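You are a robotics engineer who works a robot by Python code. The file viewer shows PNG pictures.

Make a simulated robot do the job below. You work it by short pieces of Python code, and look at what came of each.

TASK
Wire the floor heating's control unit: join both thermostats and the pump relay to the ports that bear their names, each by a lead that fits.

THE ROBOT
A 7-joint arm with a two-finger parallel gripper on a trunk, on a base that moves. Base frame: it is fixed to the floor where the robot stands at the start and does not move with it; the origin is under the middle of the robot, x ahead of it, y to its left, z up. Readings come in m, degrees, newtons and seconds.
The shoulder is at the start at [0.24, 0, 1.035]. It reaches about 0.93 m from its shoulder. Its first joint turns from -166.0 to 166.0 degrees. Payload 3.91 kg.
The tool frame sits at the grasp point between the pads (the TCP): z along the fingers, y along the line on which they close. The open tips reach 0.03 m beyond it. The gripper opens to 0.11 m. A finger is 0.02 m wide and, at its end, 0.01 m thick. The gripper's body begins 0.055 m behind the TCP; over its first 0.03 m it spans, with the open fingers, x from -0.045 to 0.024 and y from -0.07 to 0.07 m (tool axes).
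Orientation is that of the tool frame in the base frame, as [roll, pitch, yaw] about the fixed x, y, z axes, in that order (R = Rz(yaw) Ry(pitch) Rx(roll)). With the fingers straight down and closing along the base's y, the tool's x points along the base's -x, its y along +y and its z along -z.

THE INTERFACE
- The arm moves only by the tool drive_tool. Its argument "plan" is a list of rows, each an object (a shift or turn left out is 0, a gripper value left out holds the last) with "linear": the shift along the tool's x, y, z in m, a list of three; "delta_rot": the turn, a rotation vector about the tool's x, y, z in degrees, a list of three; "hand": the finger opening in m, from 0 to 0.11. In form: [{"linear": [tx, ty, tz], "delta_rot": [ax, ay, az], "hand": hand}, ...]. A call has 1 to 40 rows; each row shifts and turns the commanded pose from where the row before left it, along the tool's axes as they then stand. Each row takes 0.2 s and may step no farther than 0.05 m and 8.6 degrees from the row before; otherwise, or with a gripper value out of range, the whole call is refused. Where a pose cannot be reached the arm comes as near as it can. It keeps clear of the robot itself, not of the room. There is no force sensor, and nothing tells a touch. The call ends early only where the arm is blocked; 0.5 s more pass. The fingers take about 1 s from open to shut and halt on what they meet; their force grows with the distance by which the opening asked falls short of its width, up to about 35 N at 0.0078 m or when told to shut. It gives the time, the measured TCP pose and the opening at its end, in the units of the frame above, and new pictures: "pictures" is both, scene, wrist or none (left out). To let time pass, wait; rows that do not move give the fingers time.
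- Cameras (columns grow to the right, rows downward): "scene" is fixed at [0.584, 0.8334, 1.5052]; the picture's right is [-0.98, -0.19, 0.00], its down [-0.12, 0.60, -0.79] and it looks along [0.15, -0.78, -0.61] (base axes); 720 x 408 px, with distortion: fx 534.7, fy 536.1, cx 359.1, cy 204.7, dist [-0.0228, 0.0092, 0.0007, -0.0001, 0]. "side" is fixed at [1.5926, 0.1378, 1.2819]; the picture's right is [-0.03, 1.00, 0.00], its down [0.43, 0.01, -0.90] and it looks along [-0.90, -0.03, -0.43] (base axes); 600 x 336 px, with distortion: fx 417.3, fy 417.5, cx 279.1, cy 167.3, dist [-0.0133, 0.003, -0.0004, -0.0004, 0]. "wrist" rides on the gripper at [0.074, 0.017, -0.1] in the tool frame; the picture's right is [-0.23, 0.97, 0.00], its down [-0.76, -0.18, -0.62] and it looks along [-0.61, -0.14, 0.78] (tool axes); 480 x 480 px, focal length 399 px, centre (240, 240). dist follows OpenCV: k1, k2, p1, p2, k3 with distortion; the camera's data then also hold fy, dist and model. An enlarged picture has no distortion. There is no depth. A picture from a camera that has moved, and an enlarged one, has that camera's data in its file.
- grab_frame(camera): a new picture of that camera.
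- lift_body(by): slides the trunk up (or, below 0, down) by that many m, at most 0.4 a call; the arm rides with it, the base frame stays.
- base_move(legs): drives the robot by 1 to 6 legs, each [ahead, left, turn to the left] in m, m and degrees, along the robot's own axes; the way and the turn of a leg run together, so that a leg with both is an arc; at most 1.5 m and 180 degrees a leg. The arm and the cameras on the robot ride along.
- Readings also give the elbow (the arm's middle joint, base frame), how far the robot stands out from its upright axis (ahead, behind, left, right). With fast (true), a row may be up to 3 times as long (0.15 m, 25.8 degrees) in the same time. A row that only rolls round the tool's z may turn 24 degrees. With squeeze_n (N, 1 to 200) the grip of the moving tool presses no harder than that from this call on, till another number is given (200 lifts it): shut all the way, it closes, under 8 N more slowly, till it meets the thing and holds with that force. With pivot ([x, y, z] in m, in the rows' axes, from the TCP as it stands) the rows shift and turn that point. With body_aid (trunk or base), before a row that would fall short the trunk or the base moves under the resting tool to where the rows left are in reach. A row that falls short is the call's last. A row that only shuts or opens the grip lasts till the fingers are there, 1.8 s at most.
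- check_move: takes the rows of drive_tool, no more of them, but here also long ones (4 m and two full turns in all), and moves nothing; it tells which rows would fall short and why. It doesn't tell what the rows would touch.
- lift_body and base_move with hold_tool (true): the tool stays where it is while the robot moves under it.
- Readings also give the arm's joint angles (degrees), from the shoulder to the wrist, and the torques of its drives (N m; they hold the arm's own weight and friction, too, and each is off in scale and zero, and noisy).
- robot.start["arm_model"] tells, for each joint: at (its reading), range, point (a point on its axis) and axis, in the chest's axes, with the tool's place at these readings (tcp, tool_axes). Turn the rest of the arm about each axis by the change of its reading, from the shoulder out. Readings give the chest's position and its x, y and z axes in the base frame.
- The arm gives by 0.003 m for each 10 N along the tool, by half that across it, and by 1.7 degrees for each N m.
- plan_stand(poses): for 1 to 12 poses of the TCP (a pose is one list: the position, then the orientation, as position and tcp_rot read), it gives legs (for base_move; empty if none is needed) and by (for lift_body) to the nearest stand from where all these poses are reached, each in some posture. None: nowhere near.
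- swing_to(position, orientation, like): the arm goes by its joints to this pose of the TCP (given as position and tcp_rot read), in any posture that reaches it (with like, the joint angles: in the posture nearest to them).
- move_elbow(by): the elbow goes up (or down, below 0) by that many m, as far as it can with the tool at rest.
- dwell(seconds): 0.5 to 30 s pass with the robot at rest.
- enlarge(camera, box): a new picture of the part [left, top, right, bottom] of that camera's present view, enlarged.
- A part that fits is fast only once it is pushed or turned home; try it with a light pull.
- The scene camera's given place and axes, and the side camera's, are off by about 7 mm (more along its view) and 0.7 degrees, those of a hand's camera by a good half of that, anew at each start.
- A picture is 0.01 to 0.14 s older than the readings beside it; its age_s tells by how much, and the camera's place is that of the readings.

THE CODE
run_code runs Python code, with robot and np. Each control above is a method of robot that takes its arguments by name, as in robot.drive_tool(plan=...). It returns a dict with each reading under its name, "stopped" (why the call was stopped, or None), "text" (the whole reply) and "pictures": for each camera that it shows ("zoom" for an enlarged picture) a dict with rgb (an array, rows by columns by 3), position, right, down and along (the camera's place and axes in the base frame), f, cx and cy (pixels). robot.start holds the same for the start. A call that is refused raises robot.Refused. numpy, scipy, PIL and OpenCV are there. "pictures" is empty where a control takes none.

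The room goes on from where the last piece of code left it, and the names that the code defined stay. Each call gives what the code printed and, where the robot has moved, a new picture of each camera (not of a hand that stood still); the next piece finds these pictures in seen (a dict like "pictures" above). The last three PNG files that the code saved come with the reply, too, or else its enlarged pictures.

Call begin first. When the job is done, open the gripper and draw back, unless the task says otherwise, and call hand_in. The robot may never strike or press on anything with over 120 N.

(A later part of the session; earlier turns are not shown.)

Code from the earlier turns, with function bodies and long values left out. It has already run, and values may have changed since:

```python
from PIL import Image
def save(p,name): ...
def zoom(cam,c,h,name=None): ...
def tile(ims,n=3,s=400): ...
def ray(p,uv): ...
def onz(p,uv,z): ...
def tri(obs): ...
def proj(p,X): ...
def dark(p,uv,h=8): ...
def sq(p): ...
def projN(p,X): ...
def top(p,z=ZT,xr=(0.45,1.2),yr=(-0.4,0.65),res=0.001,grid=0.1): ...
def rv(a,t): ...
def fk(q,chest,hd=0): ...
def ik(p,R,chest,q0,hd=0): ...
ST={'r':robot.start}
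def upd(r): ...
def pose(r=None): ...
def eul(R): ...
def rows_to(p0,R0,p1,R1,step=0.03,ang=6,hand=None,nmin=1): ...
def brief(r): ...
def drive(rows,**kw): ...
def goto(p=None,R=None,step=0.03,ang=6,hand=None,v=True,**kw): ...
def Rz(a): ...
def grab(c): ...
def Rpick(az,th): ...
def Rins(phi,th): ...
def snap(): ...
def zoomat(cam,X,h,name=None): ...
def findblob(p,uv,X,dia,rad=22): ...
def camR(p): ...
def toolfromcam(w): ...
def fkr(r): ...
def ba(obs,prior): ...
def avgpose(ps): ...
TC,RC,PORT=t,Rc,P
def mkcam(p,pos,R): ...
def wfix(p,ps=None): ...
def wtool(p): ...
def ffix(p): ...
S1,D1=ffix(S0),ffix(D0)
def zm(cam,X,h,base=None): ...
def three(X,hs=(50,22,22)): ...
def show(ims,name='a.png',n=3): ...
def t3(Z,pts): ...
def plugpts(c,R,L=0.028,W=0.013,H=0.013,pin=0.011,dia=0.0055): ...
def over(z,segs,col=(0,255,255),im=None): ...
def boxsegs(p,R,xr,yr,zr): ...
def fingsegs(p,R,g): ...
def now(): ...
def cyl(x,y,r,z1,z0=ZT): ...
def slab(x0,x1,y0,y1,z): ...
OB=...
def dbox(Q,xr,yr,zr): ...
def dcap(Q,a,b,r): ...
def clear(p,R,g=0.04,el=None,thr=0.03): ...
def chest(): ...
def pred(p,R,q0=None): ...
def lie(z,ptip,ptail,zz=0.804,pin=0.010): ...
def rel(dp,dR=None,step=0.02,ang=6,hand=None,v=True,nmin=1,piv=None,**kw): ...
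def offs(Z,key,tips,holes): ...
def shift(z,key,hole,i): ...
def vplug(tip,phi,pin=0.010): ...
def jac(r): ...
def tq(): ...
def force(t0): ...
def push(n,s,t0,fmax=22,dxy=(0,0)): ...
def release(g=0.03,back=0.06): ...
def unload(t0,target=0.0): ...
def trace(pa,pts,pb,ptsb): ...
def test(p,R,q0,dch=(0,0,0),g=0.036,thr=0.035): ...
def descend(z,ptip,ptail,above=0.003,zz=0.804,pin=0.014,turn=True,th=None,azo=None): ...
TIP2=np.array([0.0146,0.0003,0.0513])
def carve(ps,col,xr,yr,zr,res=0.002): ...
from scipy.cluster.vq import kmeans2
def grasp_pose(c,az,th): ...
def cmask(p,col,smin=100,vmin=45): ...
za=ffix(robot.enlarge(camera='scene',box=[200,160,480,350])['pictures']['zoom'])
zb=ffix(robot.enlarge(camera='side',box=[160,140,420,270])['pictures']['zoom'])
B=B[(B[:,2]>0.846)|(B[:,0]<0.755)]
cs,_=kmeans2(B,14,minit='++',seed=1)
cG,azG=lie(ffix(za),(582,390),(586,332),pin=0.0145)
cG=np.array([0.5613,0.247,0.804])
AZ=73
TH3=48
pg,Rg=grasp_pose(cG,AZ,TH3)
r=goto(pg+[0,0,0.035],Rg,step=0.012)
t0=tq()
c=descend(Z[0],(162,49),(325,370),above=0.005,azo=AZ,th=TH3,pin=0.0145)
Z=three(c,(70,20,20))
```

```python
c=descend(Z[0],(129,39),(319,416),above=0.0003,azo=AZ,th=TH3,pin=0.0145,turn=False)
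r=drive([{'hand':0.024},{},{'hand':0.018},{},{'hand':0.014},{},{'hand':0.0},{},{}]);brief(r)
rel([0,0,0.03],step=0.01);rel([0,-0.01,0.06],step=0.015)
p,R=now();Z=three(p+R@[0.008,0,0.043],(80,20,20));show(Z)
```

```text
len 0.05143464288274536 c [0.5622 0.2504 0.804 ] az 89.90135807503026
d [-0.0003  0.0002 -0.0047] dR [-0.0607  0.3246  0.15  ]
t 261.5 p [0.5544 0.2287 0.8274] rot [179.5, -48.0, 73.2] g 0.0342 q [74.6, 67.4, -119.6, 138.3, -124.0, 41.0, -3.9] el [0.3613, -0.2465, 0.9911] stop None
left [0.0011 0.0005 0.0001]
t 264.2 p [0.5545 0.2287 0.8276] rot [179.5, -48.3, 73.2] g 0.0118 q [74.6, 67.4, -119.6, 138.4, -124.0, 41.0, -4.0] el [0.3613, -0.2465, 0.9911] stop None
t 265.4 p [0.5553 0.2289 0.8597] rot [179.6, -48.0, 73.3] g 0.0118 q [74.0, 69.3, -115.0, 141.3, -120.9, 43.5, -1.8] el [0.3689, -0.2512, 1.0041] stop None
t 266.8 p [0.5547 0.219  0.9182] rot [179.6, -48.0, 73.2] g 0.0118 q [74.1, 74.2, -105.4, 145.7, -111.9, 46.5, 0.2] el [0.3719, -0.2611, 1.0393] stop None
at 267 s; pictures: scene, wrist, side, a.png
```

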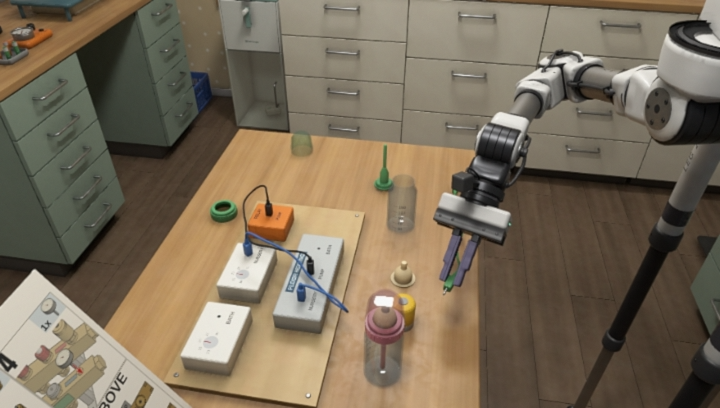

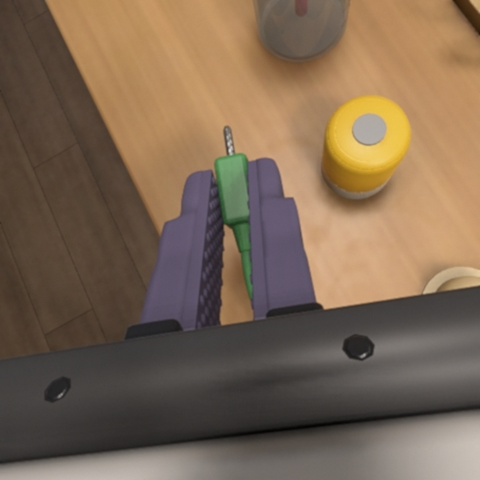

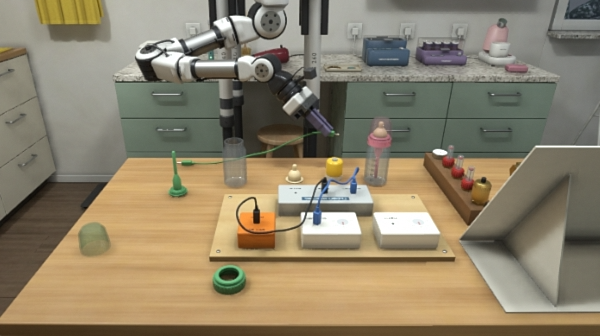

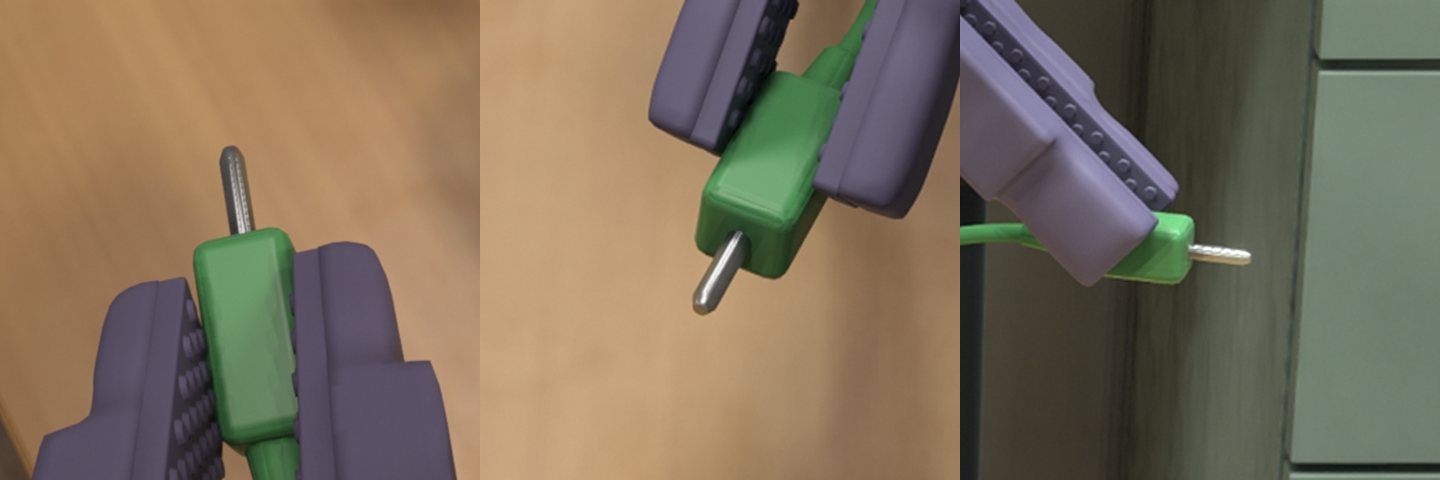

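```python
tip=t3(Z,[(230.5,146),(702,308),(1251,258)]);base=t3(Z,[None,(739,240),(1191,252)]);tip2=t3(Z,[None,(702,308),(1251,258)])
TIP4=R.T@(tip-p);u=R.T@(tip2-base);print(TIP4,u/np.linalg.norm(u),np.degrees(np.arctan2(u[2],u[0])))
WP=[([0.578,0.16,1.01],Rpick(80,40)),([0.578,0.06,1.12],Rpick(85,35)),([0.575,-0.05,1.21],Rpick(85,35)),([0.585,-0.09,1.29],Rpick(80,35)),([0.85,-0.10,1.29],Rpick(80,30))]
def chk(WP):
    p,R=pose();rows=[]
    for p1,R1 in WP: p1=np.array(p1);rows+=rows_to(p,R,p1,R1,0.2,30);p,R=p1,R1
    print(robot.check_move(plan=rows)['text'])
chk(WP)
for p1,R1 in WP[:3]: r=goto(p1,R1,step=0.012,ang=4)
```

```text
[0.57   0.2664 0.895 ] [1.6127 0.9752 1.4031]
[0.5653 0.2526 0.8938] [0.3398 0.3398]
[0.5691 0.2653 0.8939] [0.2246 0.2246]
[0.0158 0.0005 0.0518] [ 0.6744 -0.0085  0.7383] 47.586883659069805
every row is in reach
t 269.3 p [0.5788 0.1601 1.0094] rot [179.7, -39.9, 80.4] g 0.0118 q [75.1, 86.2, -84.4, 139.9, -76.9, 58.0, -18.0] el [0.3701, -0.2779, 1.1254] stop None
  err mm [ 0.8  0.1 -0.6] deg [-0.1377 -0.2096  0.2074]
t 272.4 p [0.5778 0.0592 1.1206] rot [-179.5, -34.9, 84.5] g 0.0118 q [82.9, 90.8, -65.2, 129.3, -53.2, 79.6, -33.7] el [0.3228, -0.295, 1.1665] stop None
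  err mm [-0.2 -0.8  0.6] deg [-0.0621  0.4173 -0.2136]
t 275.2 p [ 0.575  -0.0504  1.2088] rot [179.9, -35.1, 84.8] g 0.0118 q [88.4, 93.4, -55.1, 113.3, -43.5, 96.5, -44.6] el [0.2882, -0.2967, 1.1883] stop None
  err mm [ 0.  -0.4 -1.2] deg [ 0.0923 -0.0904 -0.2574]
at 275 s; pictures: scene, wrist, side
```

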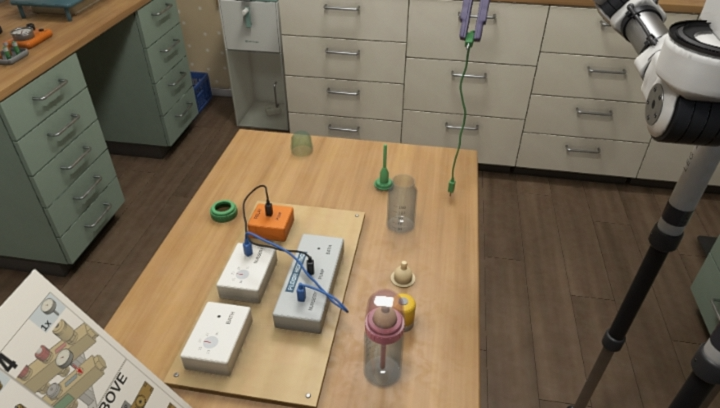

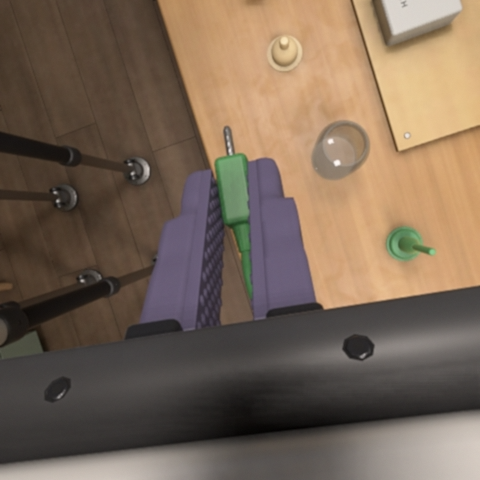

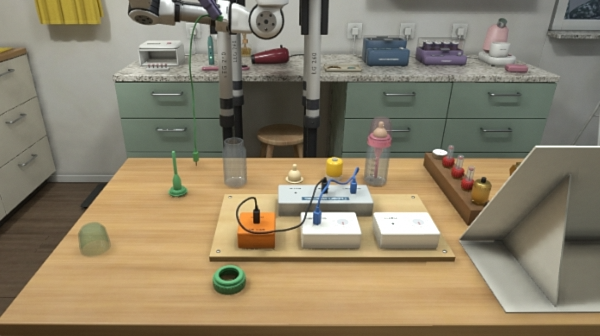

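```python
print(tri([(S1,(450,196)),(D1,(196,167))]))
WP=[([0.60,-0.09,1.34],Rpick(75,45)),([0.70,-0.125,1.345],Rpick(70,45)),([0.85,-0.11,1.33],Rpick(65,45))]
chk(WP)
r=goto(*WP[0],step=0.012,ang=4)
r=upd(robot.dwell(seconds=1))
```

```text
(array([ 0.5737, -0.1174,  0.7975]), [np.float64(0.001245152175229308), np.float64(0.0012451521752293339)])
every row is in reach
t 279.9 p [ 0.6001 -0.0904  1.3406] rot [-179.9, -44.9, 75.2] g 0.0118 q [85.1, 102.1, -47.5, 92.2, -35.1, 99.6, -40.0] el [0.3032, -0.2865, 1.2448] stop None
  err mm [ 0.1 -0.4  0.6] deg [-0.0784  0.0941  0.2706]
at 281 s; pictures: scene, wrist, side
```

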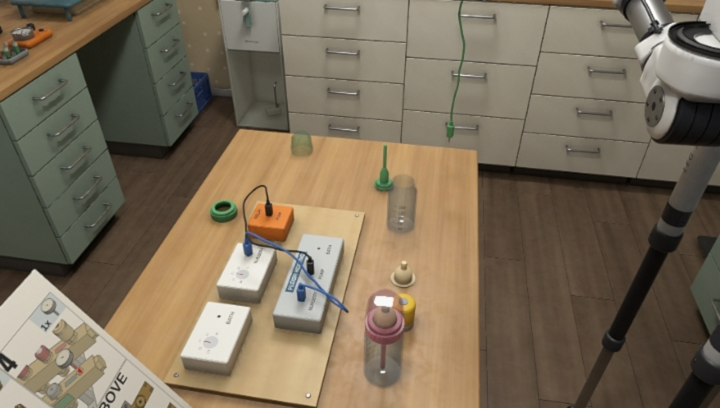

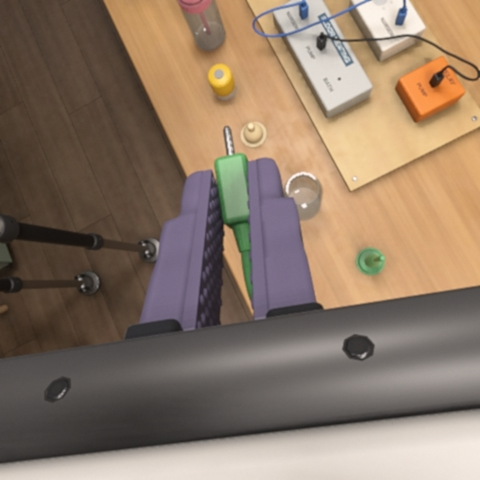

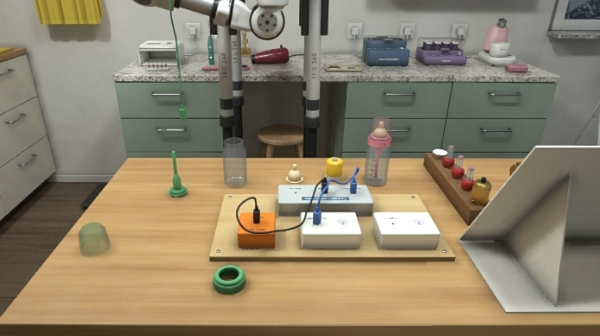

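```python
print(tri([(S1,(449,141)),(D1,(183,122))]))
r=goto([0.68,-0.145,1.345],Rpick(72,45),step=0.01,ang=3)
r=goto([0.79,-0.135,1.34],Rpick(70,45),step=0.01,ang=3)
r=goto([0.86,-0.10,1.30],Rpick(70,40),step=0.01,ang=3)
r=upd(robot.dwell(seconds=1))
```

```text
(array([ 0.5899, -0.1345,  0.9289]), [np.float64(0.0016397262587888799), np.float64(0.001639726258788845)])
t 283.5 p [ 0.6802 -0.1442  1.3449] rot [179.8, -44.9, 72.1] g 0.0118 q [76.2, 105.3, -53.5, 72.6, -41.6, 103.7, -48.3] el [0.3551, -0.2634, 1.2625] stop None
  err mm [ 0.2  0.8 -0.1] deg [-0.1388 -0.1038 -0.0413]
t 286.5 p [ 0.7894 -0.136   1.3404] rot [179.6, -45.2, 70.0] g 0.0118 q [58.7, 109.2, -60.3, 49.4, -48.8, 104.2, -55.2] el [0.4455, -0.2078, 1.2805] stop None
  err mm [-0.6 -1.   0.4] deg [ 0.0914 -0.3337 -0.2833]
t 289.0 p [ 0.8599 -0.098   1.2991] rot [-179.5, -40.2, 69.7] g 0.0118 q [44.2, 110.3, -67.7, 34.6, -55.8, 104.6, -61.2] el [0.5054, -0.1467, 1.2842] stop None
  err mm [-0.1  2.  -0.9] deg [0.3195 0.2902 0.0221]
at 290 s; pictures: scene, wrist, side
```

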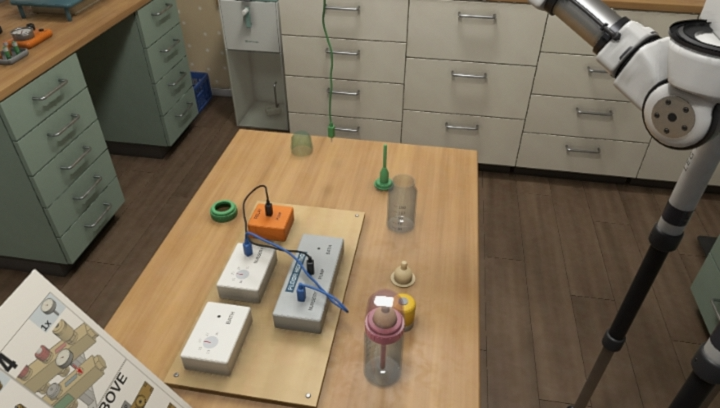

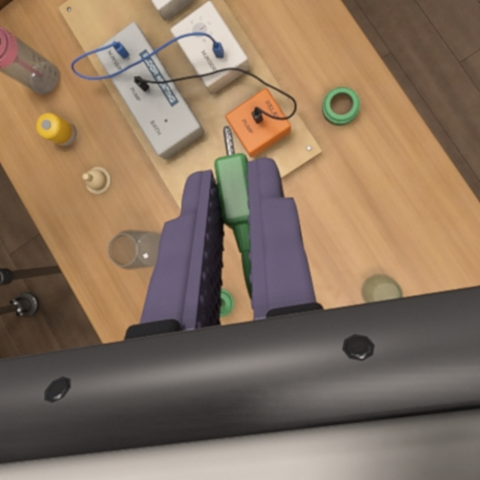

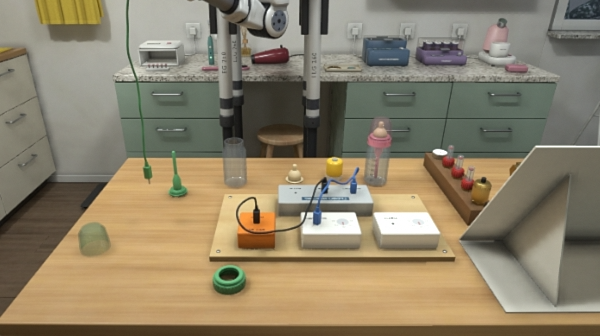

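```python
print(tri([(S1,(333,141)),(D1,(150,184))]))
r=upd(robot.base_move(legs=[[0.08,0,0]],hold_tool=True));brief(r);print(r['robot x, y, heading'])
ch0=np.array(ST['r']['chest position'])
WP=[([0.85,-0.07,1.24],Rpick(85,10)),([0.84,-0.07,1.22],Rins(105,75)),([0.835,-0.08,1.195],Rins(115,48))]
chk(WP)
for p1,R1 in WP: r=goto(p1,R1,step=0.01,ang=3)
r=upd(robot.dwell(seconds=1))
```

```text
(array([ 0.8432, -0.1476,  0.8864]), [np.float64(0.0018951086189318617), np.float64(0.0018951086189319844)])
t 292.4 p [ 0.8616 -0.0983  1.3003] rot [-179.5, -40.0, 69.7] g 0.0118 q [62.8, 107.1, -62.8, 64.4, -49.5, 98.6, -49.7] el [0.5086, -0.2287, 1.263] stop None
[0.0878, 0.0629, 0.3]
every row is in reach
t 295.8 p [ 0.8492 -0.072   1.2374] rot [-180.0, -10.2, 84.9] g 0.0118 q [58.2, 112.9, -72.8, 73.0, -62.1, 107.1, -59.5] el [0.5263, -0.1992, 1.2957] stop None
  err mm [-0.8 -2.  -2.6] deg [ 0.1992 -0.0176 -0.1   ]
t 298.4 p [ 0.8408 -0.0675  1.2205] rot [179.9, 15.1, 105.1] g 0.0118 q [58.1, 118.3, -77.5, 85.9, -76.9, 107.3, -74.7] el [0.5247, -0.185, 1.3253] stop None
  err mm [0.8 2.5 0.5] deg [-0.0715 -0.1192  0.126 ]
t 300.8 p [ 0.8349 -0.0815  1.1972] rot [-179.7, 41.9, 114.8] g 0.0118 q [61.3, 118.8, -80.5, 105.0, -99.7, 105.1, -74.1] el [0.5065, -0.1965, 1.3244] stop None
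  err mm [-0.1 -1.5  2.2] deg [-0.0032  0.2445 -0.4005]
at 302 s; pictures: scene, wrist, side
```

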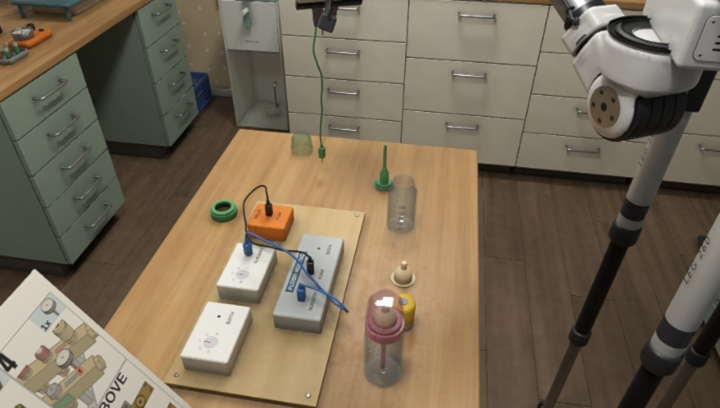

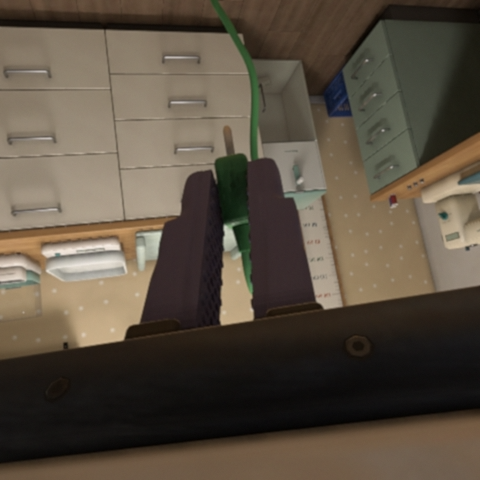

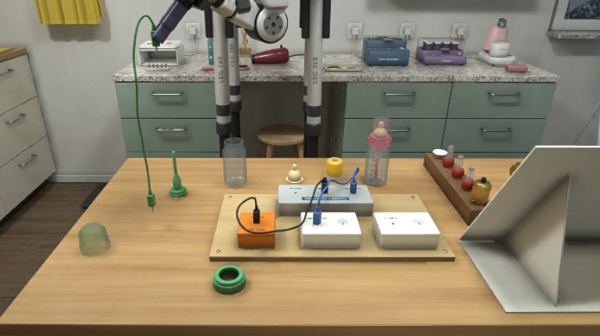

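```python
X,e=tri([(S1,(323,163)),(D1,(153,212))]);print(X)
d=np.array([0.862,-0.172,0.803])-X
rel([d[0],d[1],d[2]/2],step=0.007);upd(robot.dwell(seconds=1.5))
rel([0,0,d[2]/2],step=0.006)
p=pose()[0]
r=goto(p+[0,0.035,-0.02],step=0.008)
r=goto(p+[-0.005,0.10,-0.06],step=0.01)
a=grab('scene')['rgb']
r=goto([0.80,0.08,1.03],Rins(120,48),step=0.01,ang=3)
Image.fromarray(a.astype(np.uint8)).save('a.png')
```

```text
[ 0.8658 -0.1404  0.8319]
t 306.0 p [ 0.8303 -0.1115  1.1817] rot [-179.8, 41.9, 114.8] g 0.0118 q [65.3, 117.4, -81.2, 106.6, -101.6, 102.4, -75.8] el [0.4911, -0.2138, 1.317] stop None
t 308.4 p [ 0.8303 -0.112   1.1661] rot [-179.8, 41.9, 114.9] g 0.0118 q [65.2, 116.6, -82.5, 107.7, -102.5, 101.7, -74.6] el [0.4929, -0.2153, 1.3118] stop None
t 310.0 p [ 0.8301 -0.0751  1.1458] rot [-179.8, 41.9, 114.9] g 0.0118 q [60.9, 116.1, -84.6, 109.5, -102.2, 103.0, -69.0] el [0.5146, -0.2057, 1.3065] stop None
  err mm [-0.2  1.9 -0.3] deg [0. 0. 0.]
t 312.1 p [ 0.8263 -0.0141  1.1072] rot [-179.9, 41.9, 114.8] g 0.0118 q [52.7, 114.0, -88.3, 112.3, -102.2, 105.8, -58.8] el [0.5542, -0.1797, 1.2939] stop None
  err mm [ 1.  -2.1  1.1] deg [ 0.0313 -0.0675 -0.0332]
t 315.1 p [0.8001 0.0811 1.0296] rot [-179.9, 42.3, 120.2] g 0.0118 q [40.2, 108.9, -95.6, 118.4, -105.0, 107.0, -45.3] el [0.6091, -0.133, 1.258] stop None
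  err mm [ 0.1  1.1 -0.4] deg [-0.2967 -0.0863  0.1329]
at 315 s; pictures: scene, wrist, side, a.png
```

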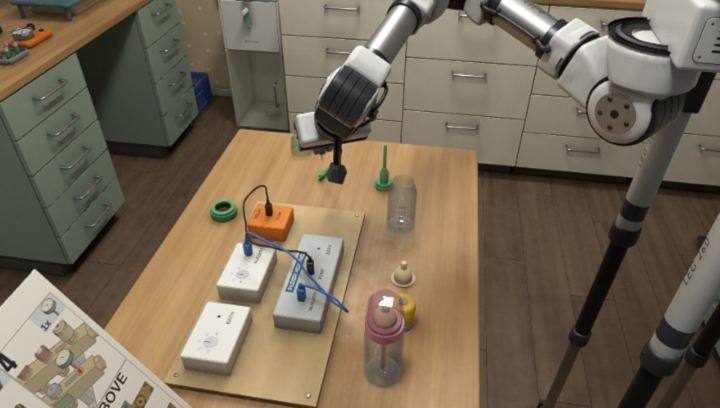

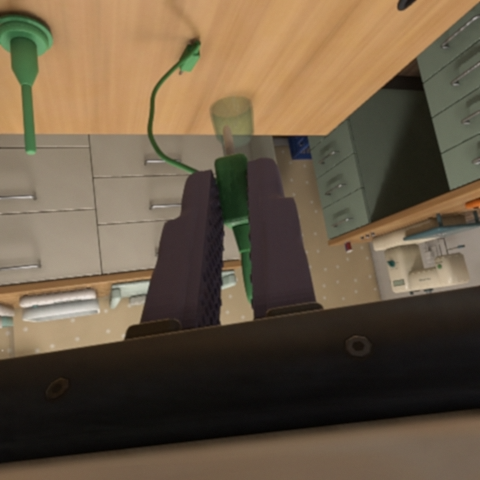

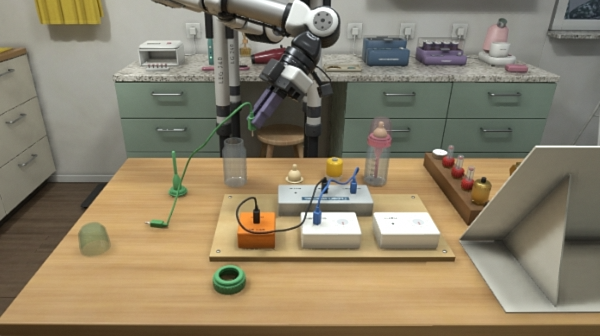

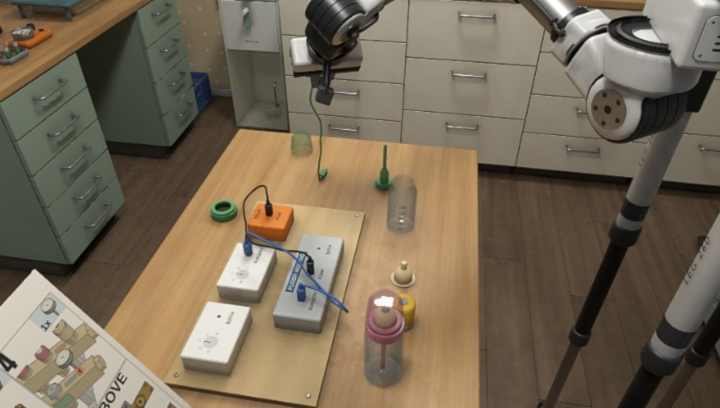

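```python
Ri=Rins(158,47.8)
pt=PORT['cB']+[0,0,0.012]-Ri@TIP4
print(clear(pt-[0,0,0.026],Ri,0.026,pred(pt,Ri)[2],0.04))
r=goto(pt+[0.0,-0.02,0.075],Rins(145,47.8),step=0.01,ang=3)
r=goto(pt+[0,0,0.03],Ri,step=0.01,ang=3);print(clear(*pose(),0.012,r['elbow'],0.05))
r=goto(pt,Ri,step=0.008);print(clear(*pose(),0.012,r['elbow'],0.05))
Z=three(PORT['cB']+[0,0,0.014],(60,20,18));show(Z)
```

```text
['ctl/tip 5', 'plug_cP/fing 19', 'ctl/fing 25', 'yellow/cam 25', 'plug_cP/tip 25', 'black/fing 25', 'blue/tip 31', 'black/tip 31', 'plug_cP/body 33', 'blue/fing 36', 'blue/body 39']
t 318.0 p [0.7776 0.1384 0.983 ] rot [-179.9, 42.2, 145.4] g 0.0118 q [38.1, 106.4, -100.0, 129.2, -117.5, 97.1, -53.2] el [0.6213, -0.1266, 1.2418] stop None
  err mm [ 0.2657 -1.47    1.12  ] deg [-0.0608  0.0423  0.3328]
t 319.8 p [0.7766 0.1595 0.9365] rot [180.0, 42.1, 157.8] g 0.0118 q [36.9, 104.0, -106.8, 131.2, -127.7, 89.2, -57.6] el [0.626, -0.1239, 1.2243] stop None
  err mm [-0.7343 -0.37   -0.38  ] deg [ 0.0376  0.0927 -0.2   ]
['plug_cP/tip 42', 'black/tip 46', 'plug_cP/fing 49']
t 321.1 p [0.777  0.1593 0.9068] rot [-179.8, 42.1, 158.3] g 0.0118 q [35.5, 101.7, -111.2, 130.0, -131.9, 88.0, -56.1] el [0.6328, -0.1194, 1.2055] stop None
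  err mm [-0.3343 -0.57   -0.08  ] deg [-0.1004  0.148   0.1658]
['plug_cP/fing 30', 'ctl/tip 31', 'plug_cP/tip 33', 'black/fing 37', 'black/tip 40', 'blue/tip 45', 'yellow/cam 48']
at 321 s; pictures: scene, wrist, side, a.png
```

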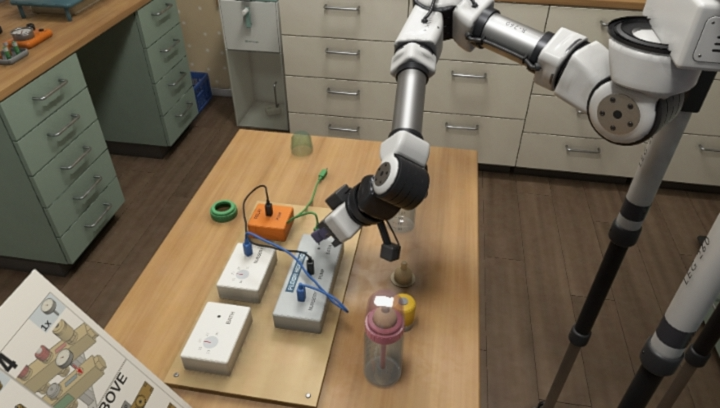

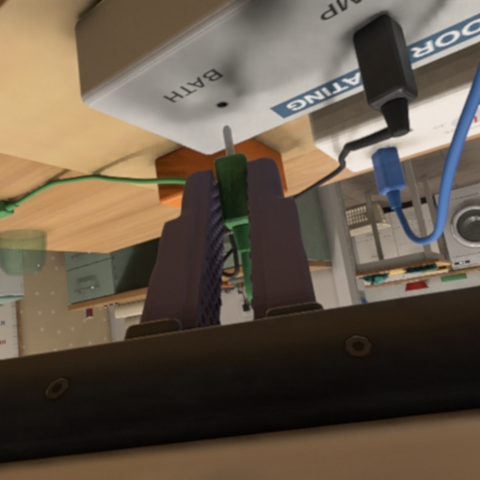

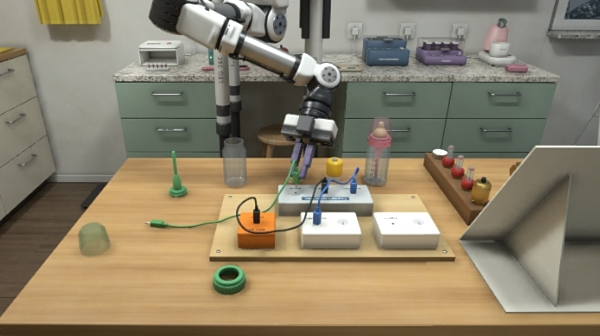

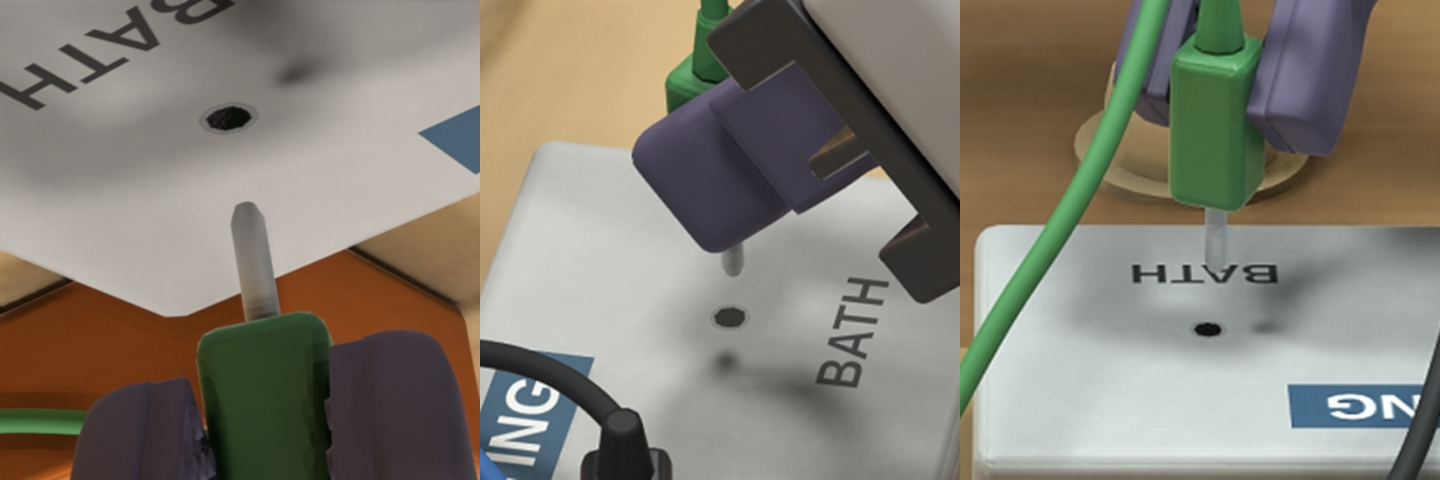

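```python
H=[(228.5,118.5),(730,317),(1208,329.5)]
d=offs(Z,'cB',[(245,203.5),(733,273),(1215.5,269)],H)
ims=[over(shift(Z[i],'cB',H[i],i),vplug(PORT['cB']+d,158,0.0147)) for i in (0,1,2)]
rel([-d[0],-d[1],0.002-d[2]],step=0.005)
Z=three(PORT['cB']+[0,0,0.006],(40,14,12));show(Z+ims)
```

```text
tip-hole mm [-1.3319  1.1039 10.271 ] res [ 0.0228  0.0658  0.1034 -0.062   0.0706  0.1225]
t 321.9 p [0.7774 0.1581 0.8967] rot [-179.8, 42.2, 158.2] g 0.0118 q [35.3, 101.0, -112.5, 129.6, -133.2, 87.7, -55.6] el [0.6354, -0.1185, 1.2015] stop None
at 322 s; pictures: scene, wrist, side, a.png
```

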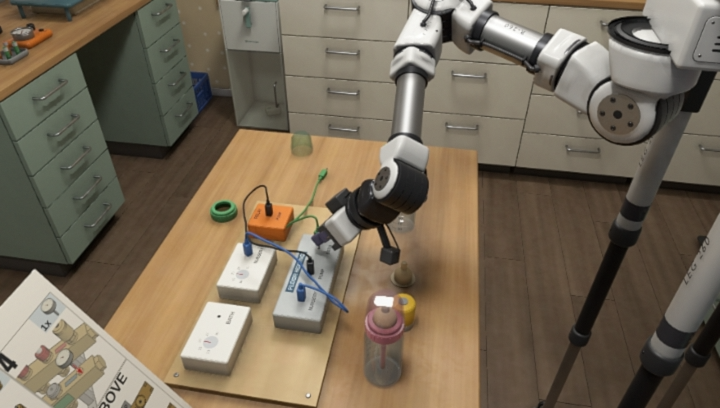

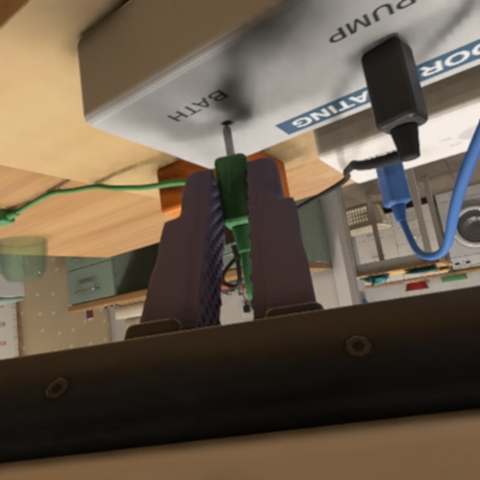

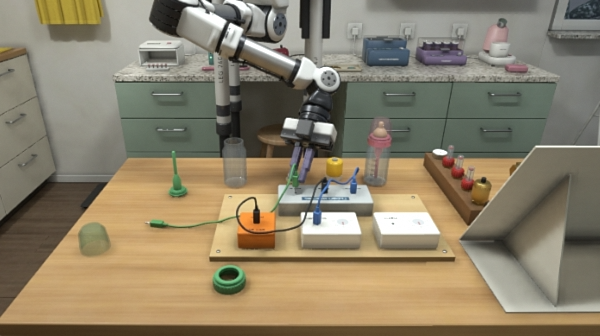

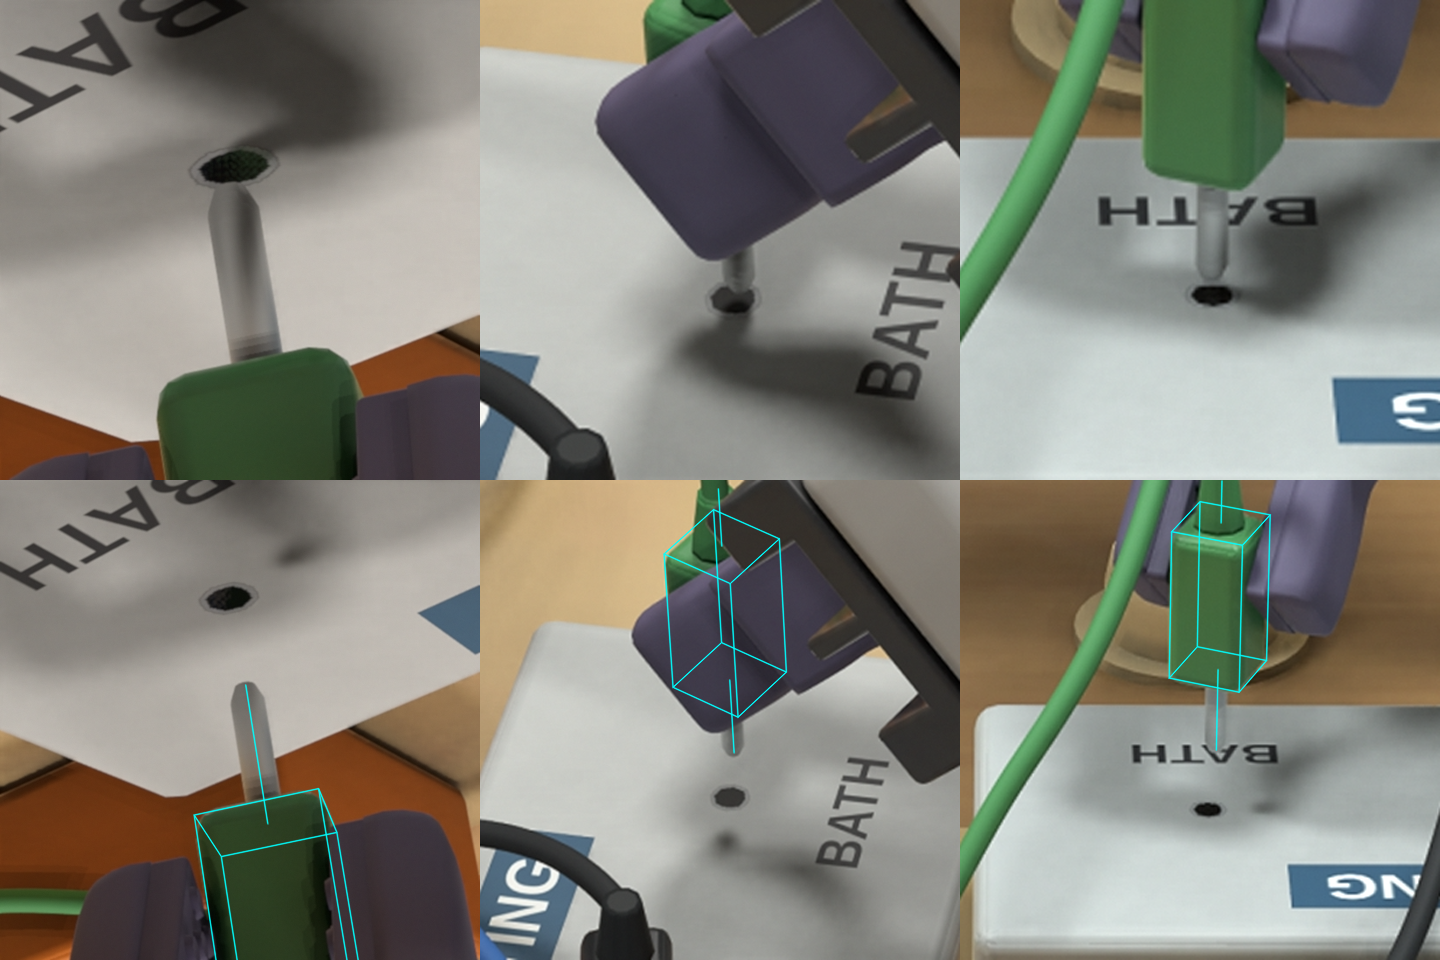

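```python
H=[(234,166),(733,300),(1212.5,295)]
d=offs(Z,'cB',[(231,186),(739,288),(1211,278)],H)
rel([-d[0],-d[1],0]);t0=tq()
push(3,0.003,t0,fmax=9)
Z=three(PORT['cB']+[0,0,0.006],(40,14,12));show(Z)
```

```text
tip-hole mm [-0.6927 -0.1441  1.6717] res [-0.0531  0.0603  0.0001  0.0315  0.0445  0.0293]
t 322.3 p [0.7798 0.1579 0.8976] rot [-179.9, 42.2, 158.3] g 0.0118 q [35.2, 101.0, -112.5, 129.4, -133.1, 87.5, -55.7] el [0.6354, -0.1185, 1.2015] stop None
[0.7796 0.1599 0.8957] [-179.9, 42.2, 158.3] 0.0118 F [0.2 0.2 0.5] None
[0.7784 0.159  0.8914] [-179.6, 42.3, 158.3] 0.0118 F [-0.6 -1.7  1.8] None
[0.7794 0.1596 0.8899] [-179.5, 42.3, 158.3] 0.0118 F [-1.5 -2.2  2.9] None
at 324 s; pictures: scene, wrist, side, a.png
```

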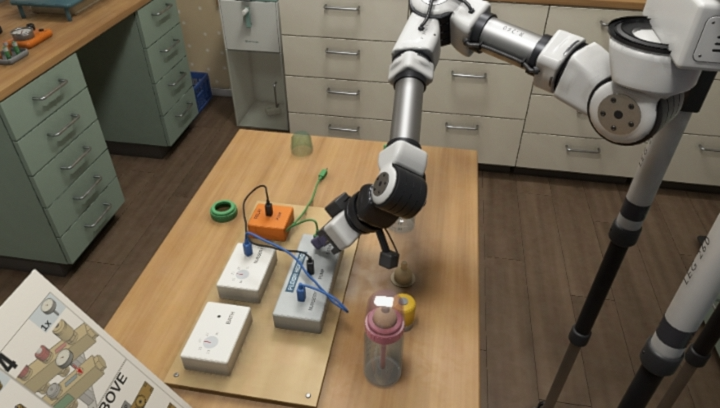

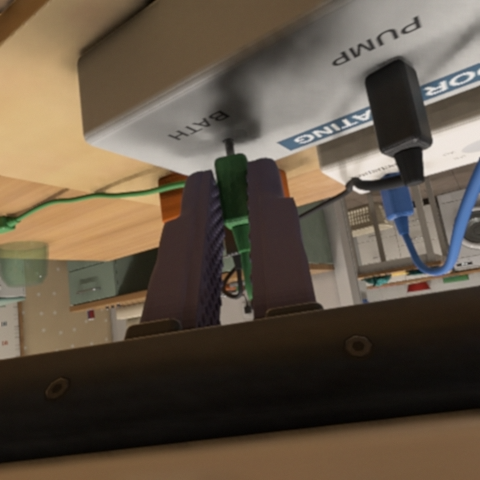

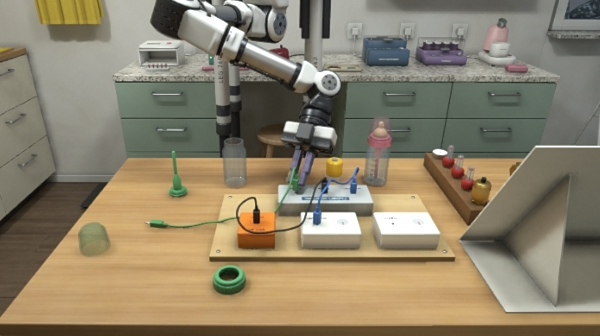

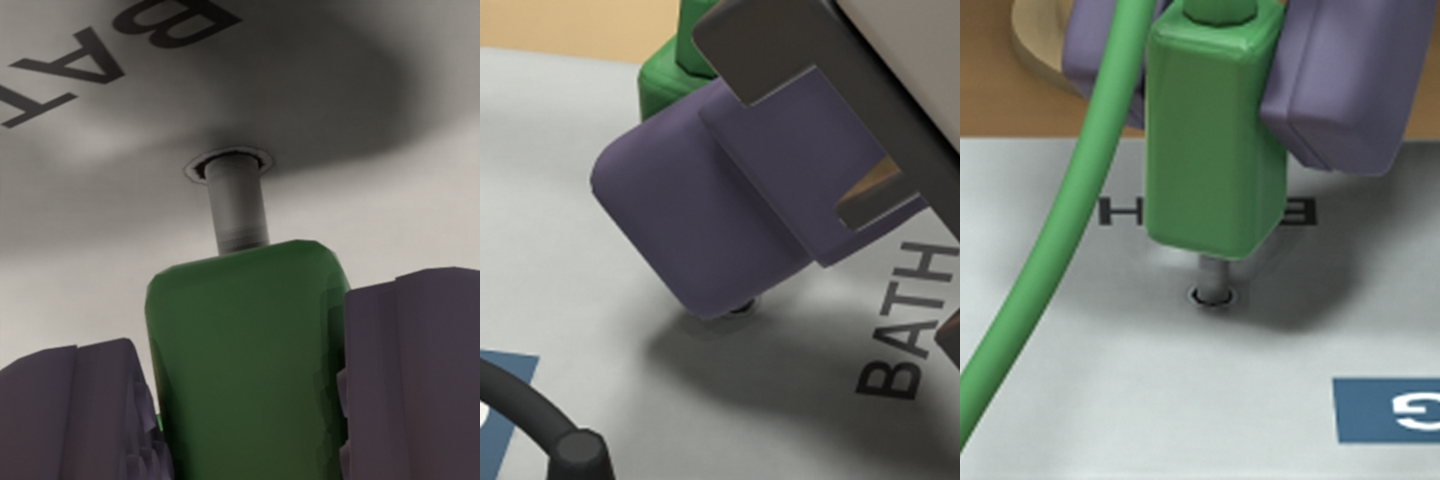

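```python
push(1,0.002,t0,dxy=(0,-0.0003))
push(11,0.002,t0,fmax=20)
ims=[zm('side',PORT['cB']+[0,0,0.006],12)]
unload(t0,-3.5)
ims.append(zm('side',PORT['cB']+[0,0,0.006],12))
ims.append(over(shift(ims[-1],'cB',H[2],2),vplug(PORT['cB']-[0,0,0.010],158)));show(ims)
```

```text
[0.7793 0.1592 0.8895] [-179.6, 42.3, 158.3] 0.0118 F [-0.4 -0.7  3.6] None
[0.7791 0.1598 0.8874] [-179.6, 42.3, 158.2] 0.0118 F [-1.1 -2.8  6.2] None
[0.7786 0.1604 0.8873] [-179.9, 42.5, 158.0] 0.0118 F [-1.1 -1.1  6.7] None
[0.7781 0.1596 0.8872] [-179.9, 42.6, 158.0] 0.0118 F [-1.9 -2.2 11.3] None
[0.779  0.1587 0.8843] [-179.9, 42.6, 158.0] 0.0118 F [-2.1 -1.2  9.4] None
[0.7786 0.1591 0.8826] [-179.9, 42.6, 157.9] 0.0118 F [ 2.1 -1.5  8.3] None
[0.7785 0.159  0.8826] [179.9, 42.9, 157.9] 0.0118 F [ 0.3 -1.3 14.8] None
[0.7783 0.1592 0.8824] [180.0, 43.2, 157.8] 0.0118 F [ 0.4 -1.2 21.6] None
[0.7785 0.1591 0.8825] [-180.0, 42.9, 157.9] 0.0118 F [ 3.2 -2.1 11.4] None
[0.7787 0.159  0.8826] [179.9, 42.6, 157.9] 0.0118 F [ 3.4 -1.6  4.3] None
[0.7788 0.159  0.8827] [-179.9, 42.4, 157.9] 0.0118 F [ 2.6 -1.  -2.3] None
at 331 s; pictures: scene, wrist, side, a.png
```

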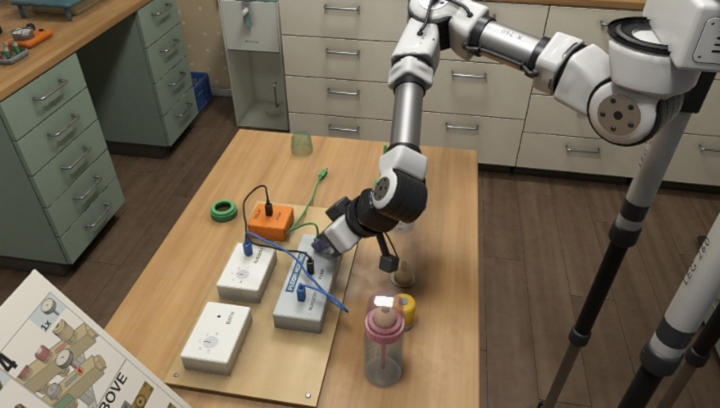

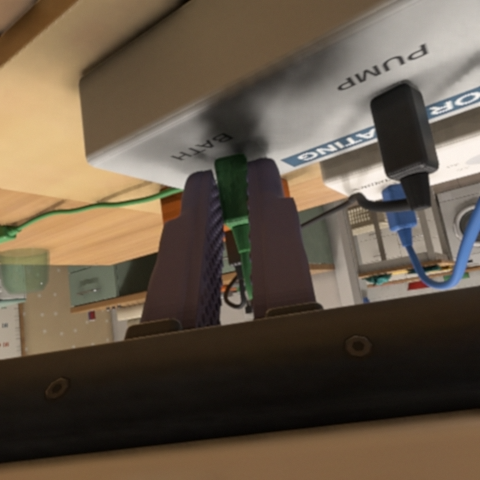

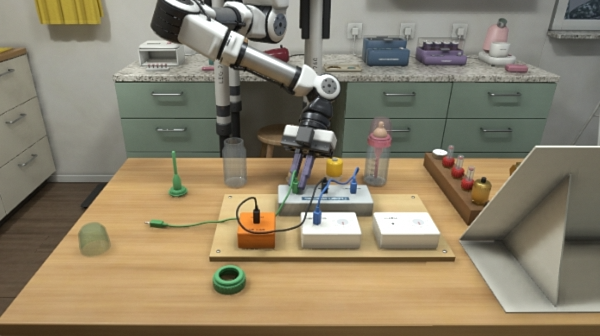

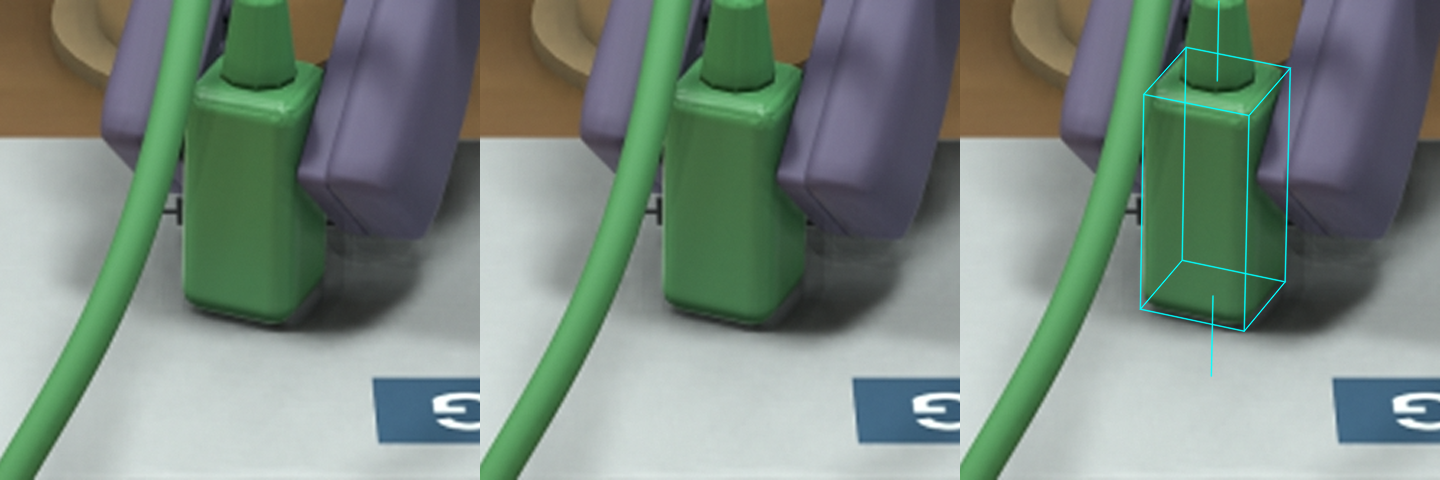

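```python
push(1,0.001,t0)
release(0.026,0.035)
r=rel([0.0,-0.01,0.12],step=0.02)
r=goto([0.82,0.08,1.08],Rpick(120,0),step=0.02,ang=7,hand=0.036)
r=goto([0.85,0.0,1.07],Rpick(10,0),step=0.02,ang=7)
r=goto([0.86,-0.08,1.02],Rpick(-95,15),step=0.02,ang=7)
Z=three([0.87,-0.135,0.804],(50,25,25));show(Z)
```

```text
[0.7789 0.159  0.8828] [-179.7, 42.3, 157.9] 0.0118 F [ 1.2 -2.4  2.3] None
t 333.9 p [0.7562 0.1686 0.9071] rot [-179.8, 42.4, 158.0] g 0.0256 q [34.1, 101.1, -110.9, 132.7, -131.7, 91.3, -53.1] el [0.6378, -0.1113, 1.2] stop None
t 335.8 p [0.7587 0.1582 1.0269] rot [-179.8, 42.3, 157.9] g 0.0256 q [42.1, 111.2, -92.2, 135.0, -114.5, 92.4, -62.4] el [0.6005, -0.1387, 1.2714] stop None
t 338.0 p [0.8188 0.079  1.0776] rot [179.7, -0.3, 120.4] g 0.0356 q [50.0, 101.3, -79.0, 101.3, -76.6, 98.0, -66.9] el [0.5792, -0.1843, 1.2225] stop None
  err mm [-1.2 -1.  -2.4] deg [ 0.4102 -0.1084  0.3992]
t 341.6 p [0.8503 0.0003 1.0725] rot [179.6, 0.2, 9.6] g 0.0356 q [55.1, 108.6, -88.2, 93.5, -71.5, 90.9, 29.3] el [0.5496, -0.1954, 1.2621] stop None
  err mm [0.3 0.3 2.5] deg [-0.4282  0.129  -0.3993]
t 345.3 p [ 0.8612 -0.0801  1.0205] rot [-179.7, -14.8, -95.3] g 0.0356 q [55.5, 108.9, -97.8, 92.1, -82.8, 91.2, 130.0] el [0.5488, -0.2025, 1.2572] stop None
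  err mm [ 1.2 -0.1  0.5] deg [ 0.1732 -0.3067 -0.2229]
at 345 s; pictures: scene, wrist, side, a.png
```

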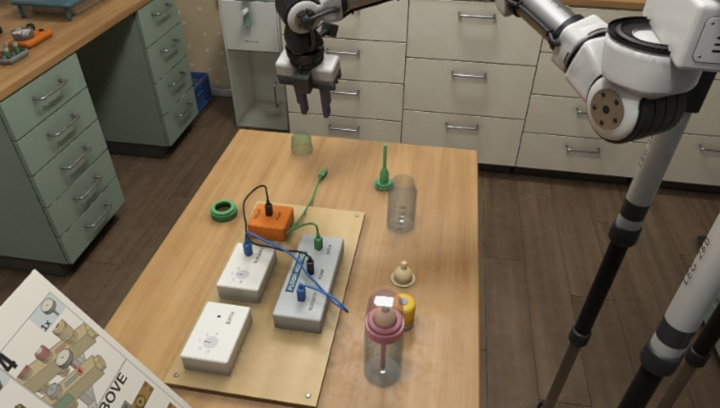

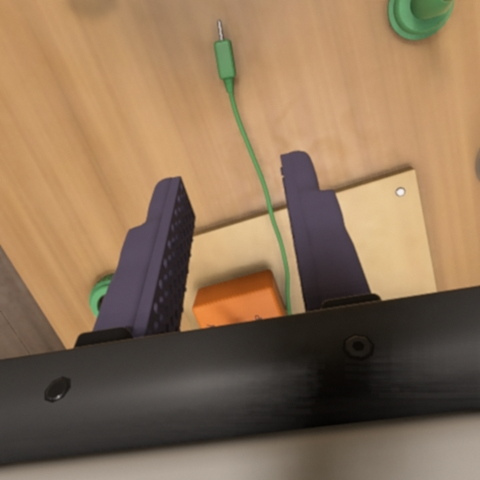

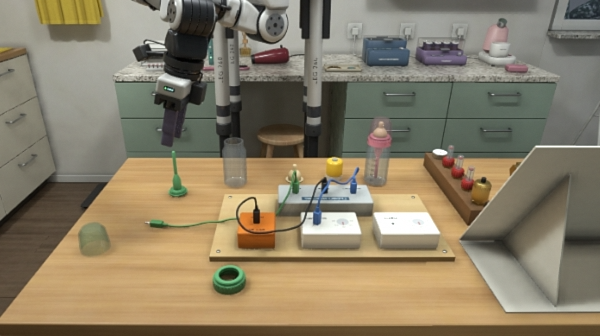

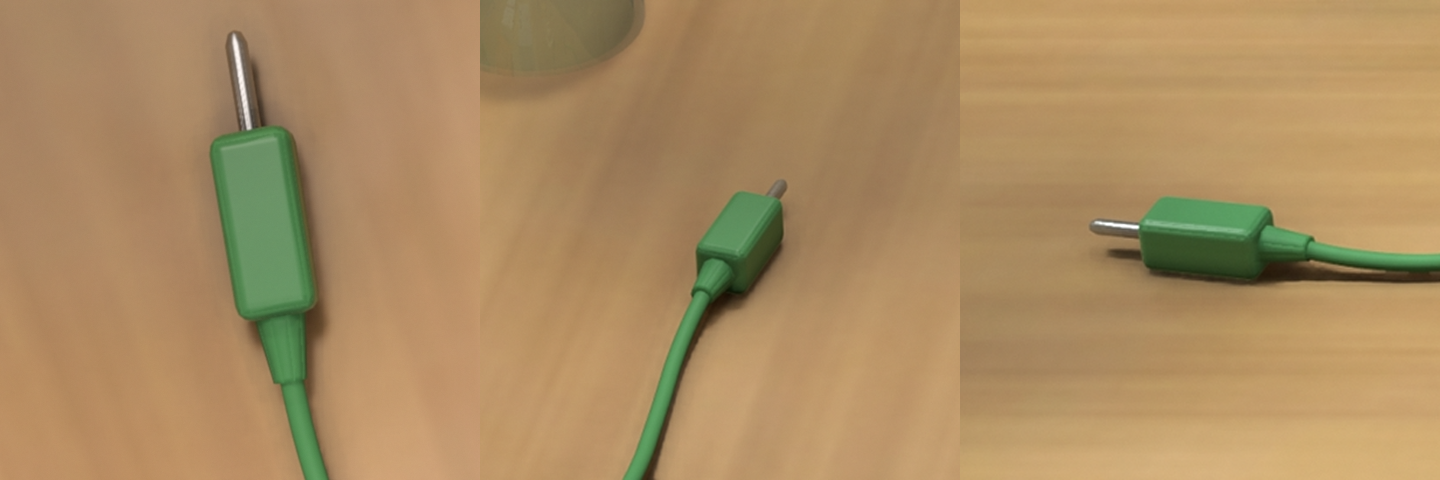

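```python
tip=t3(Z,[(235,30),(783,182),(1089,226)]);tail=t3(Z,[(290,382),(702,295),(1311,248)])
azB=np.degrees(np.arctan2(*(tip-tail)[1::-1]));u=Rz(azB)[:,0];cB_=tail+u*0.023;print(np.linalg.norm(tip-tail),azB,cB_);cB_[2]=0.804
OB['plug_cB']=cyl(*PORT['cB'][:2],0.008,0.91,0.846)
ch0=np.array(ST['r']['chest position'])
for th in (50,47):
  for a in (azB,azB+10):
    print(th,round(a),end=' ');test(*grasp_pose(cB_,a,th),ST['r']['joint angles'],thr=0.04)
```

```text
[ 0.8619 -0.1636  0.8033] [0.2666 0.2515 0.1817]
[ 0.8694 -0.113   0.8037] [0.2191 0.3031 0.4185]
0.0512005096933788 -98.36572559511747 [ 0.866  -0.1357  0.8037]
50 -98 [  36.   93. -123.   80. -111.   98.  145.] 0.0 [ 0.6335 -0.13    1.1452] ['table/tip 1', 'black/wrist 16', 'table/fing 18', 'plug_relay/wrist 24', 'black/fore 24', 'table/motor 28', 'board/motor 31', 'plug_relay/fore 32', 'relay/wrist 35', 'table/body 36']
50 -88 [  40.   93. -122.   88. -119.   96.  142.] 0.0 [ 0.6202 -0.15    1.1476] ['table/tip 1', 'table/fing 18', 'table/motor 28', 'board/motor 33', 'black/wrist 34', 'plug_relay/wrist 36', 'relay/wrist 36', 'table/body 36', 'relay/motor 40']
47 -98 [  38.   93. -122.   81. -110.   97.  145.] 0.0 [ 0.6283 -0.1382  1.1479] ['table/tip 1', 'table/fing 19', 'black/wrist 25', 'table/motor 32', 'black/fore 34', 'plug_relay/wrist 35', 'board/motor 35', 'table/body 39']
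47 -88 [  42.   94. -121.   89. -118.   94.  141.] 0.01 [ 0.6146 -0.1576  1.1493] ['table/tip 1', 'table/fing 19', 'table/motor 32', 'board/motor 37', 'table/body 39']
at 345 s; pictures: none, as the robot has not moved
```

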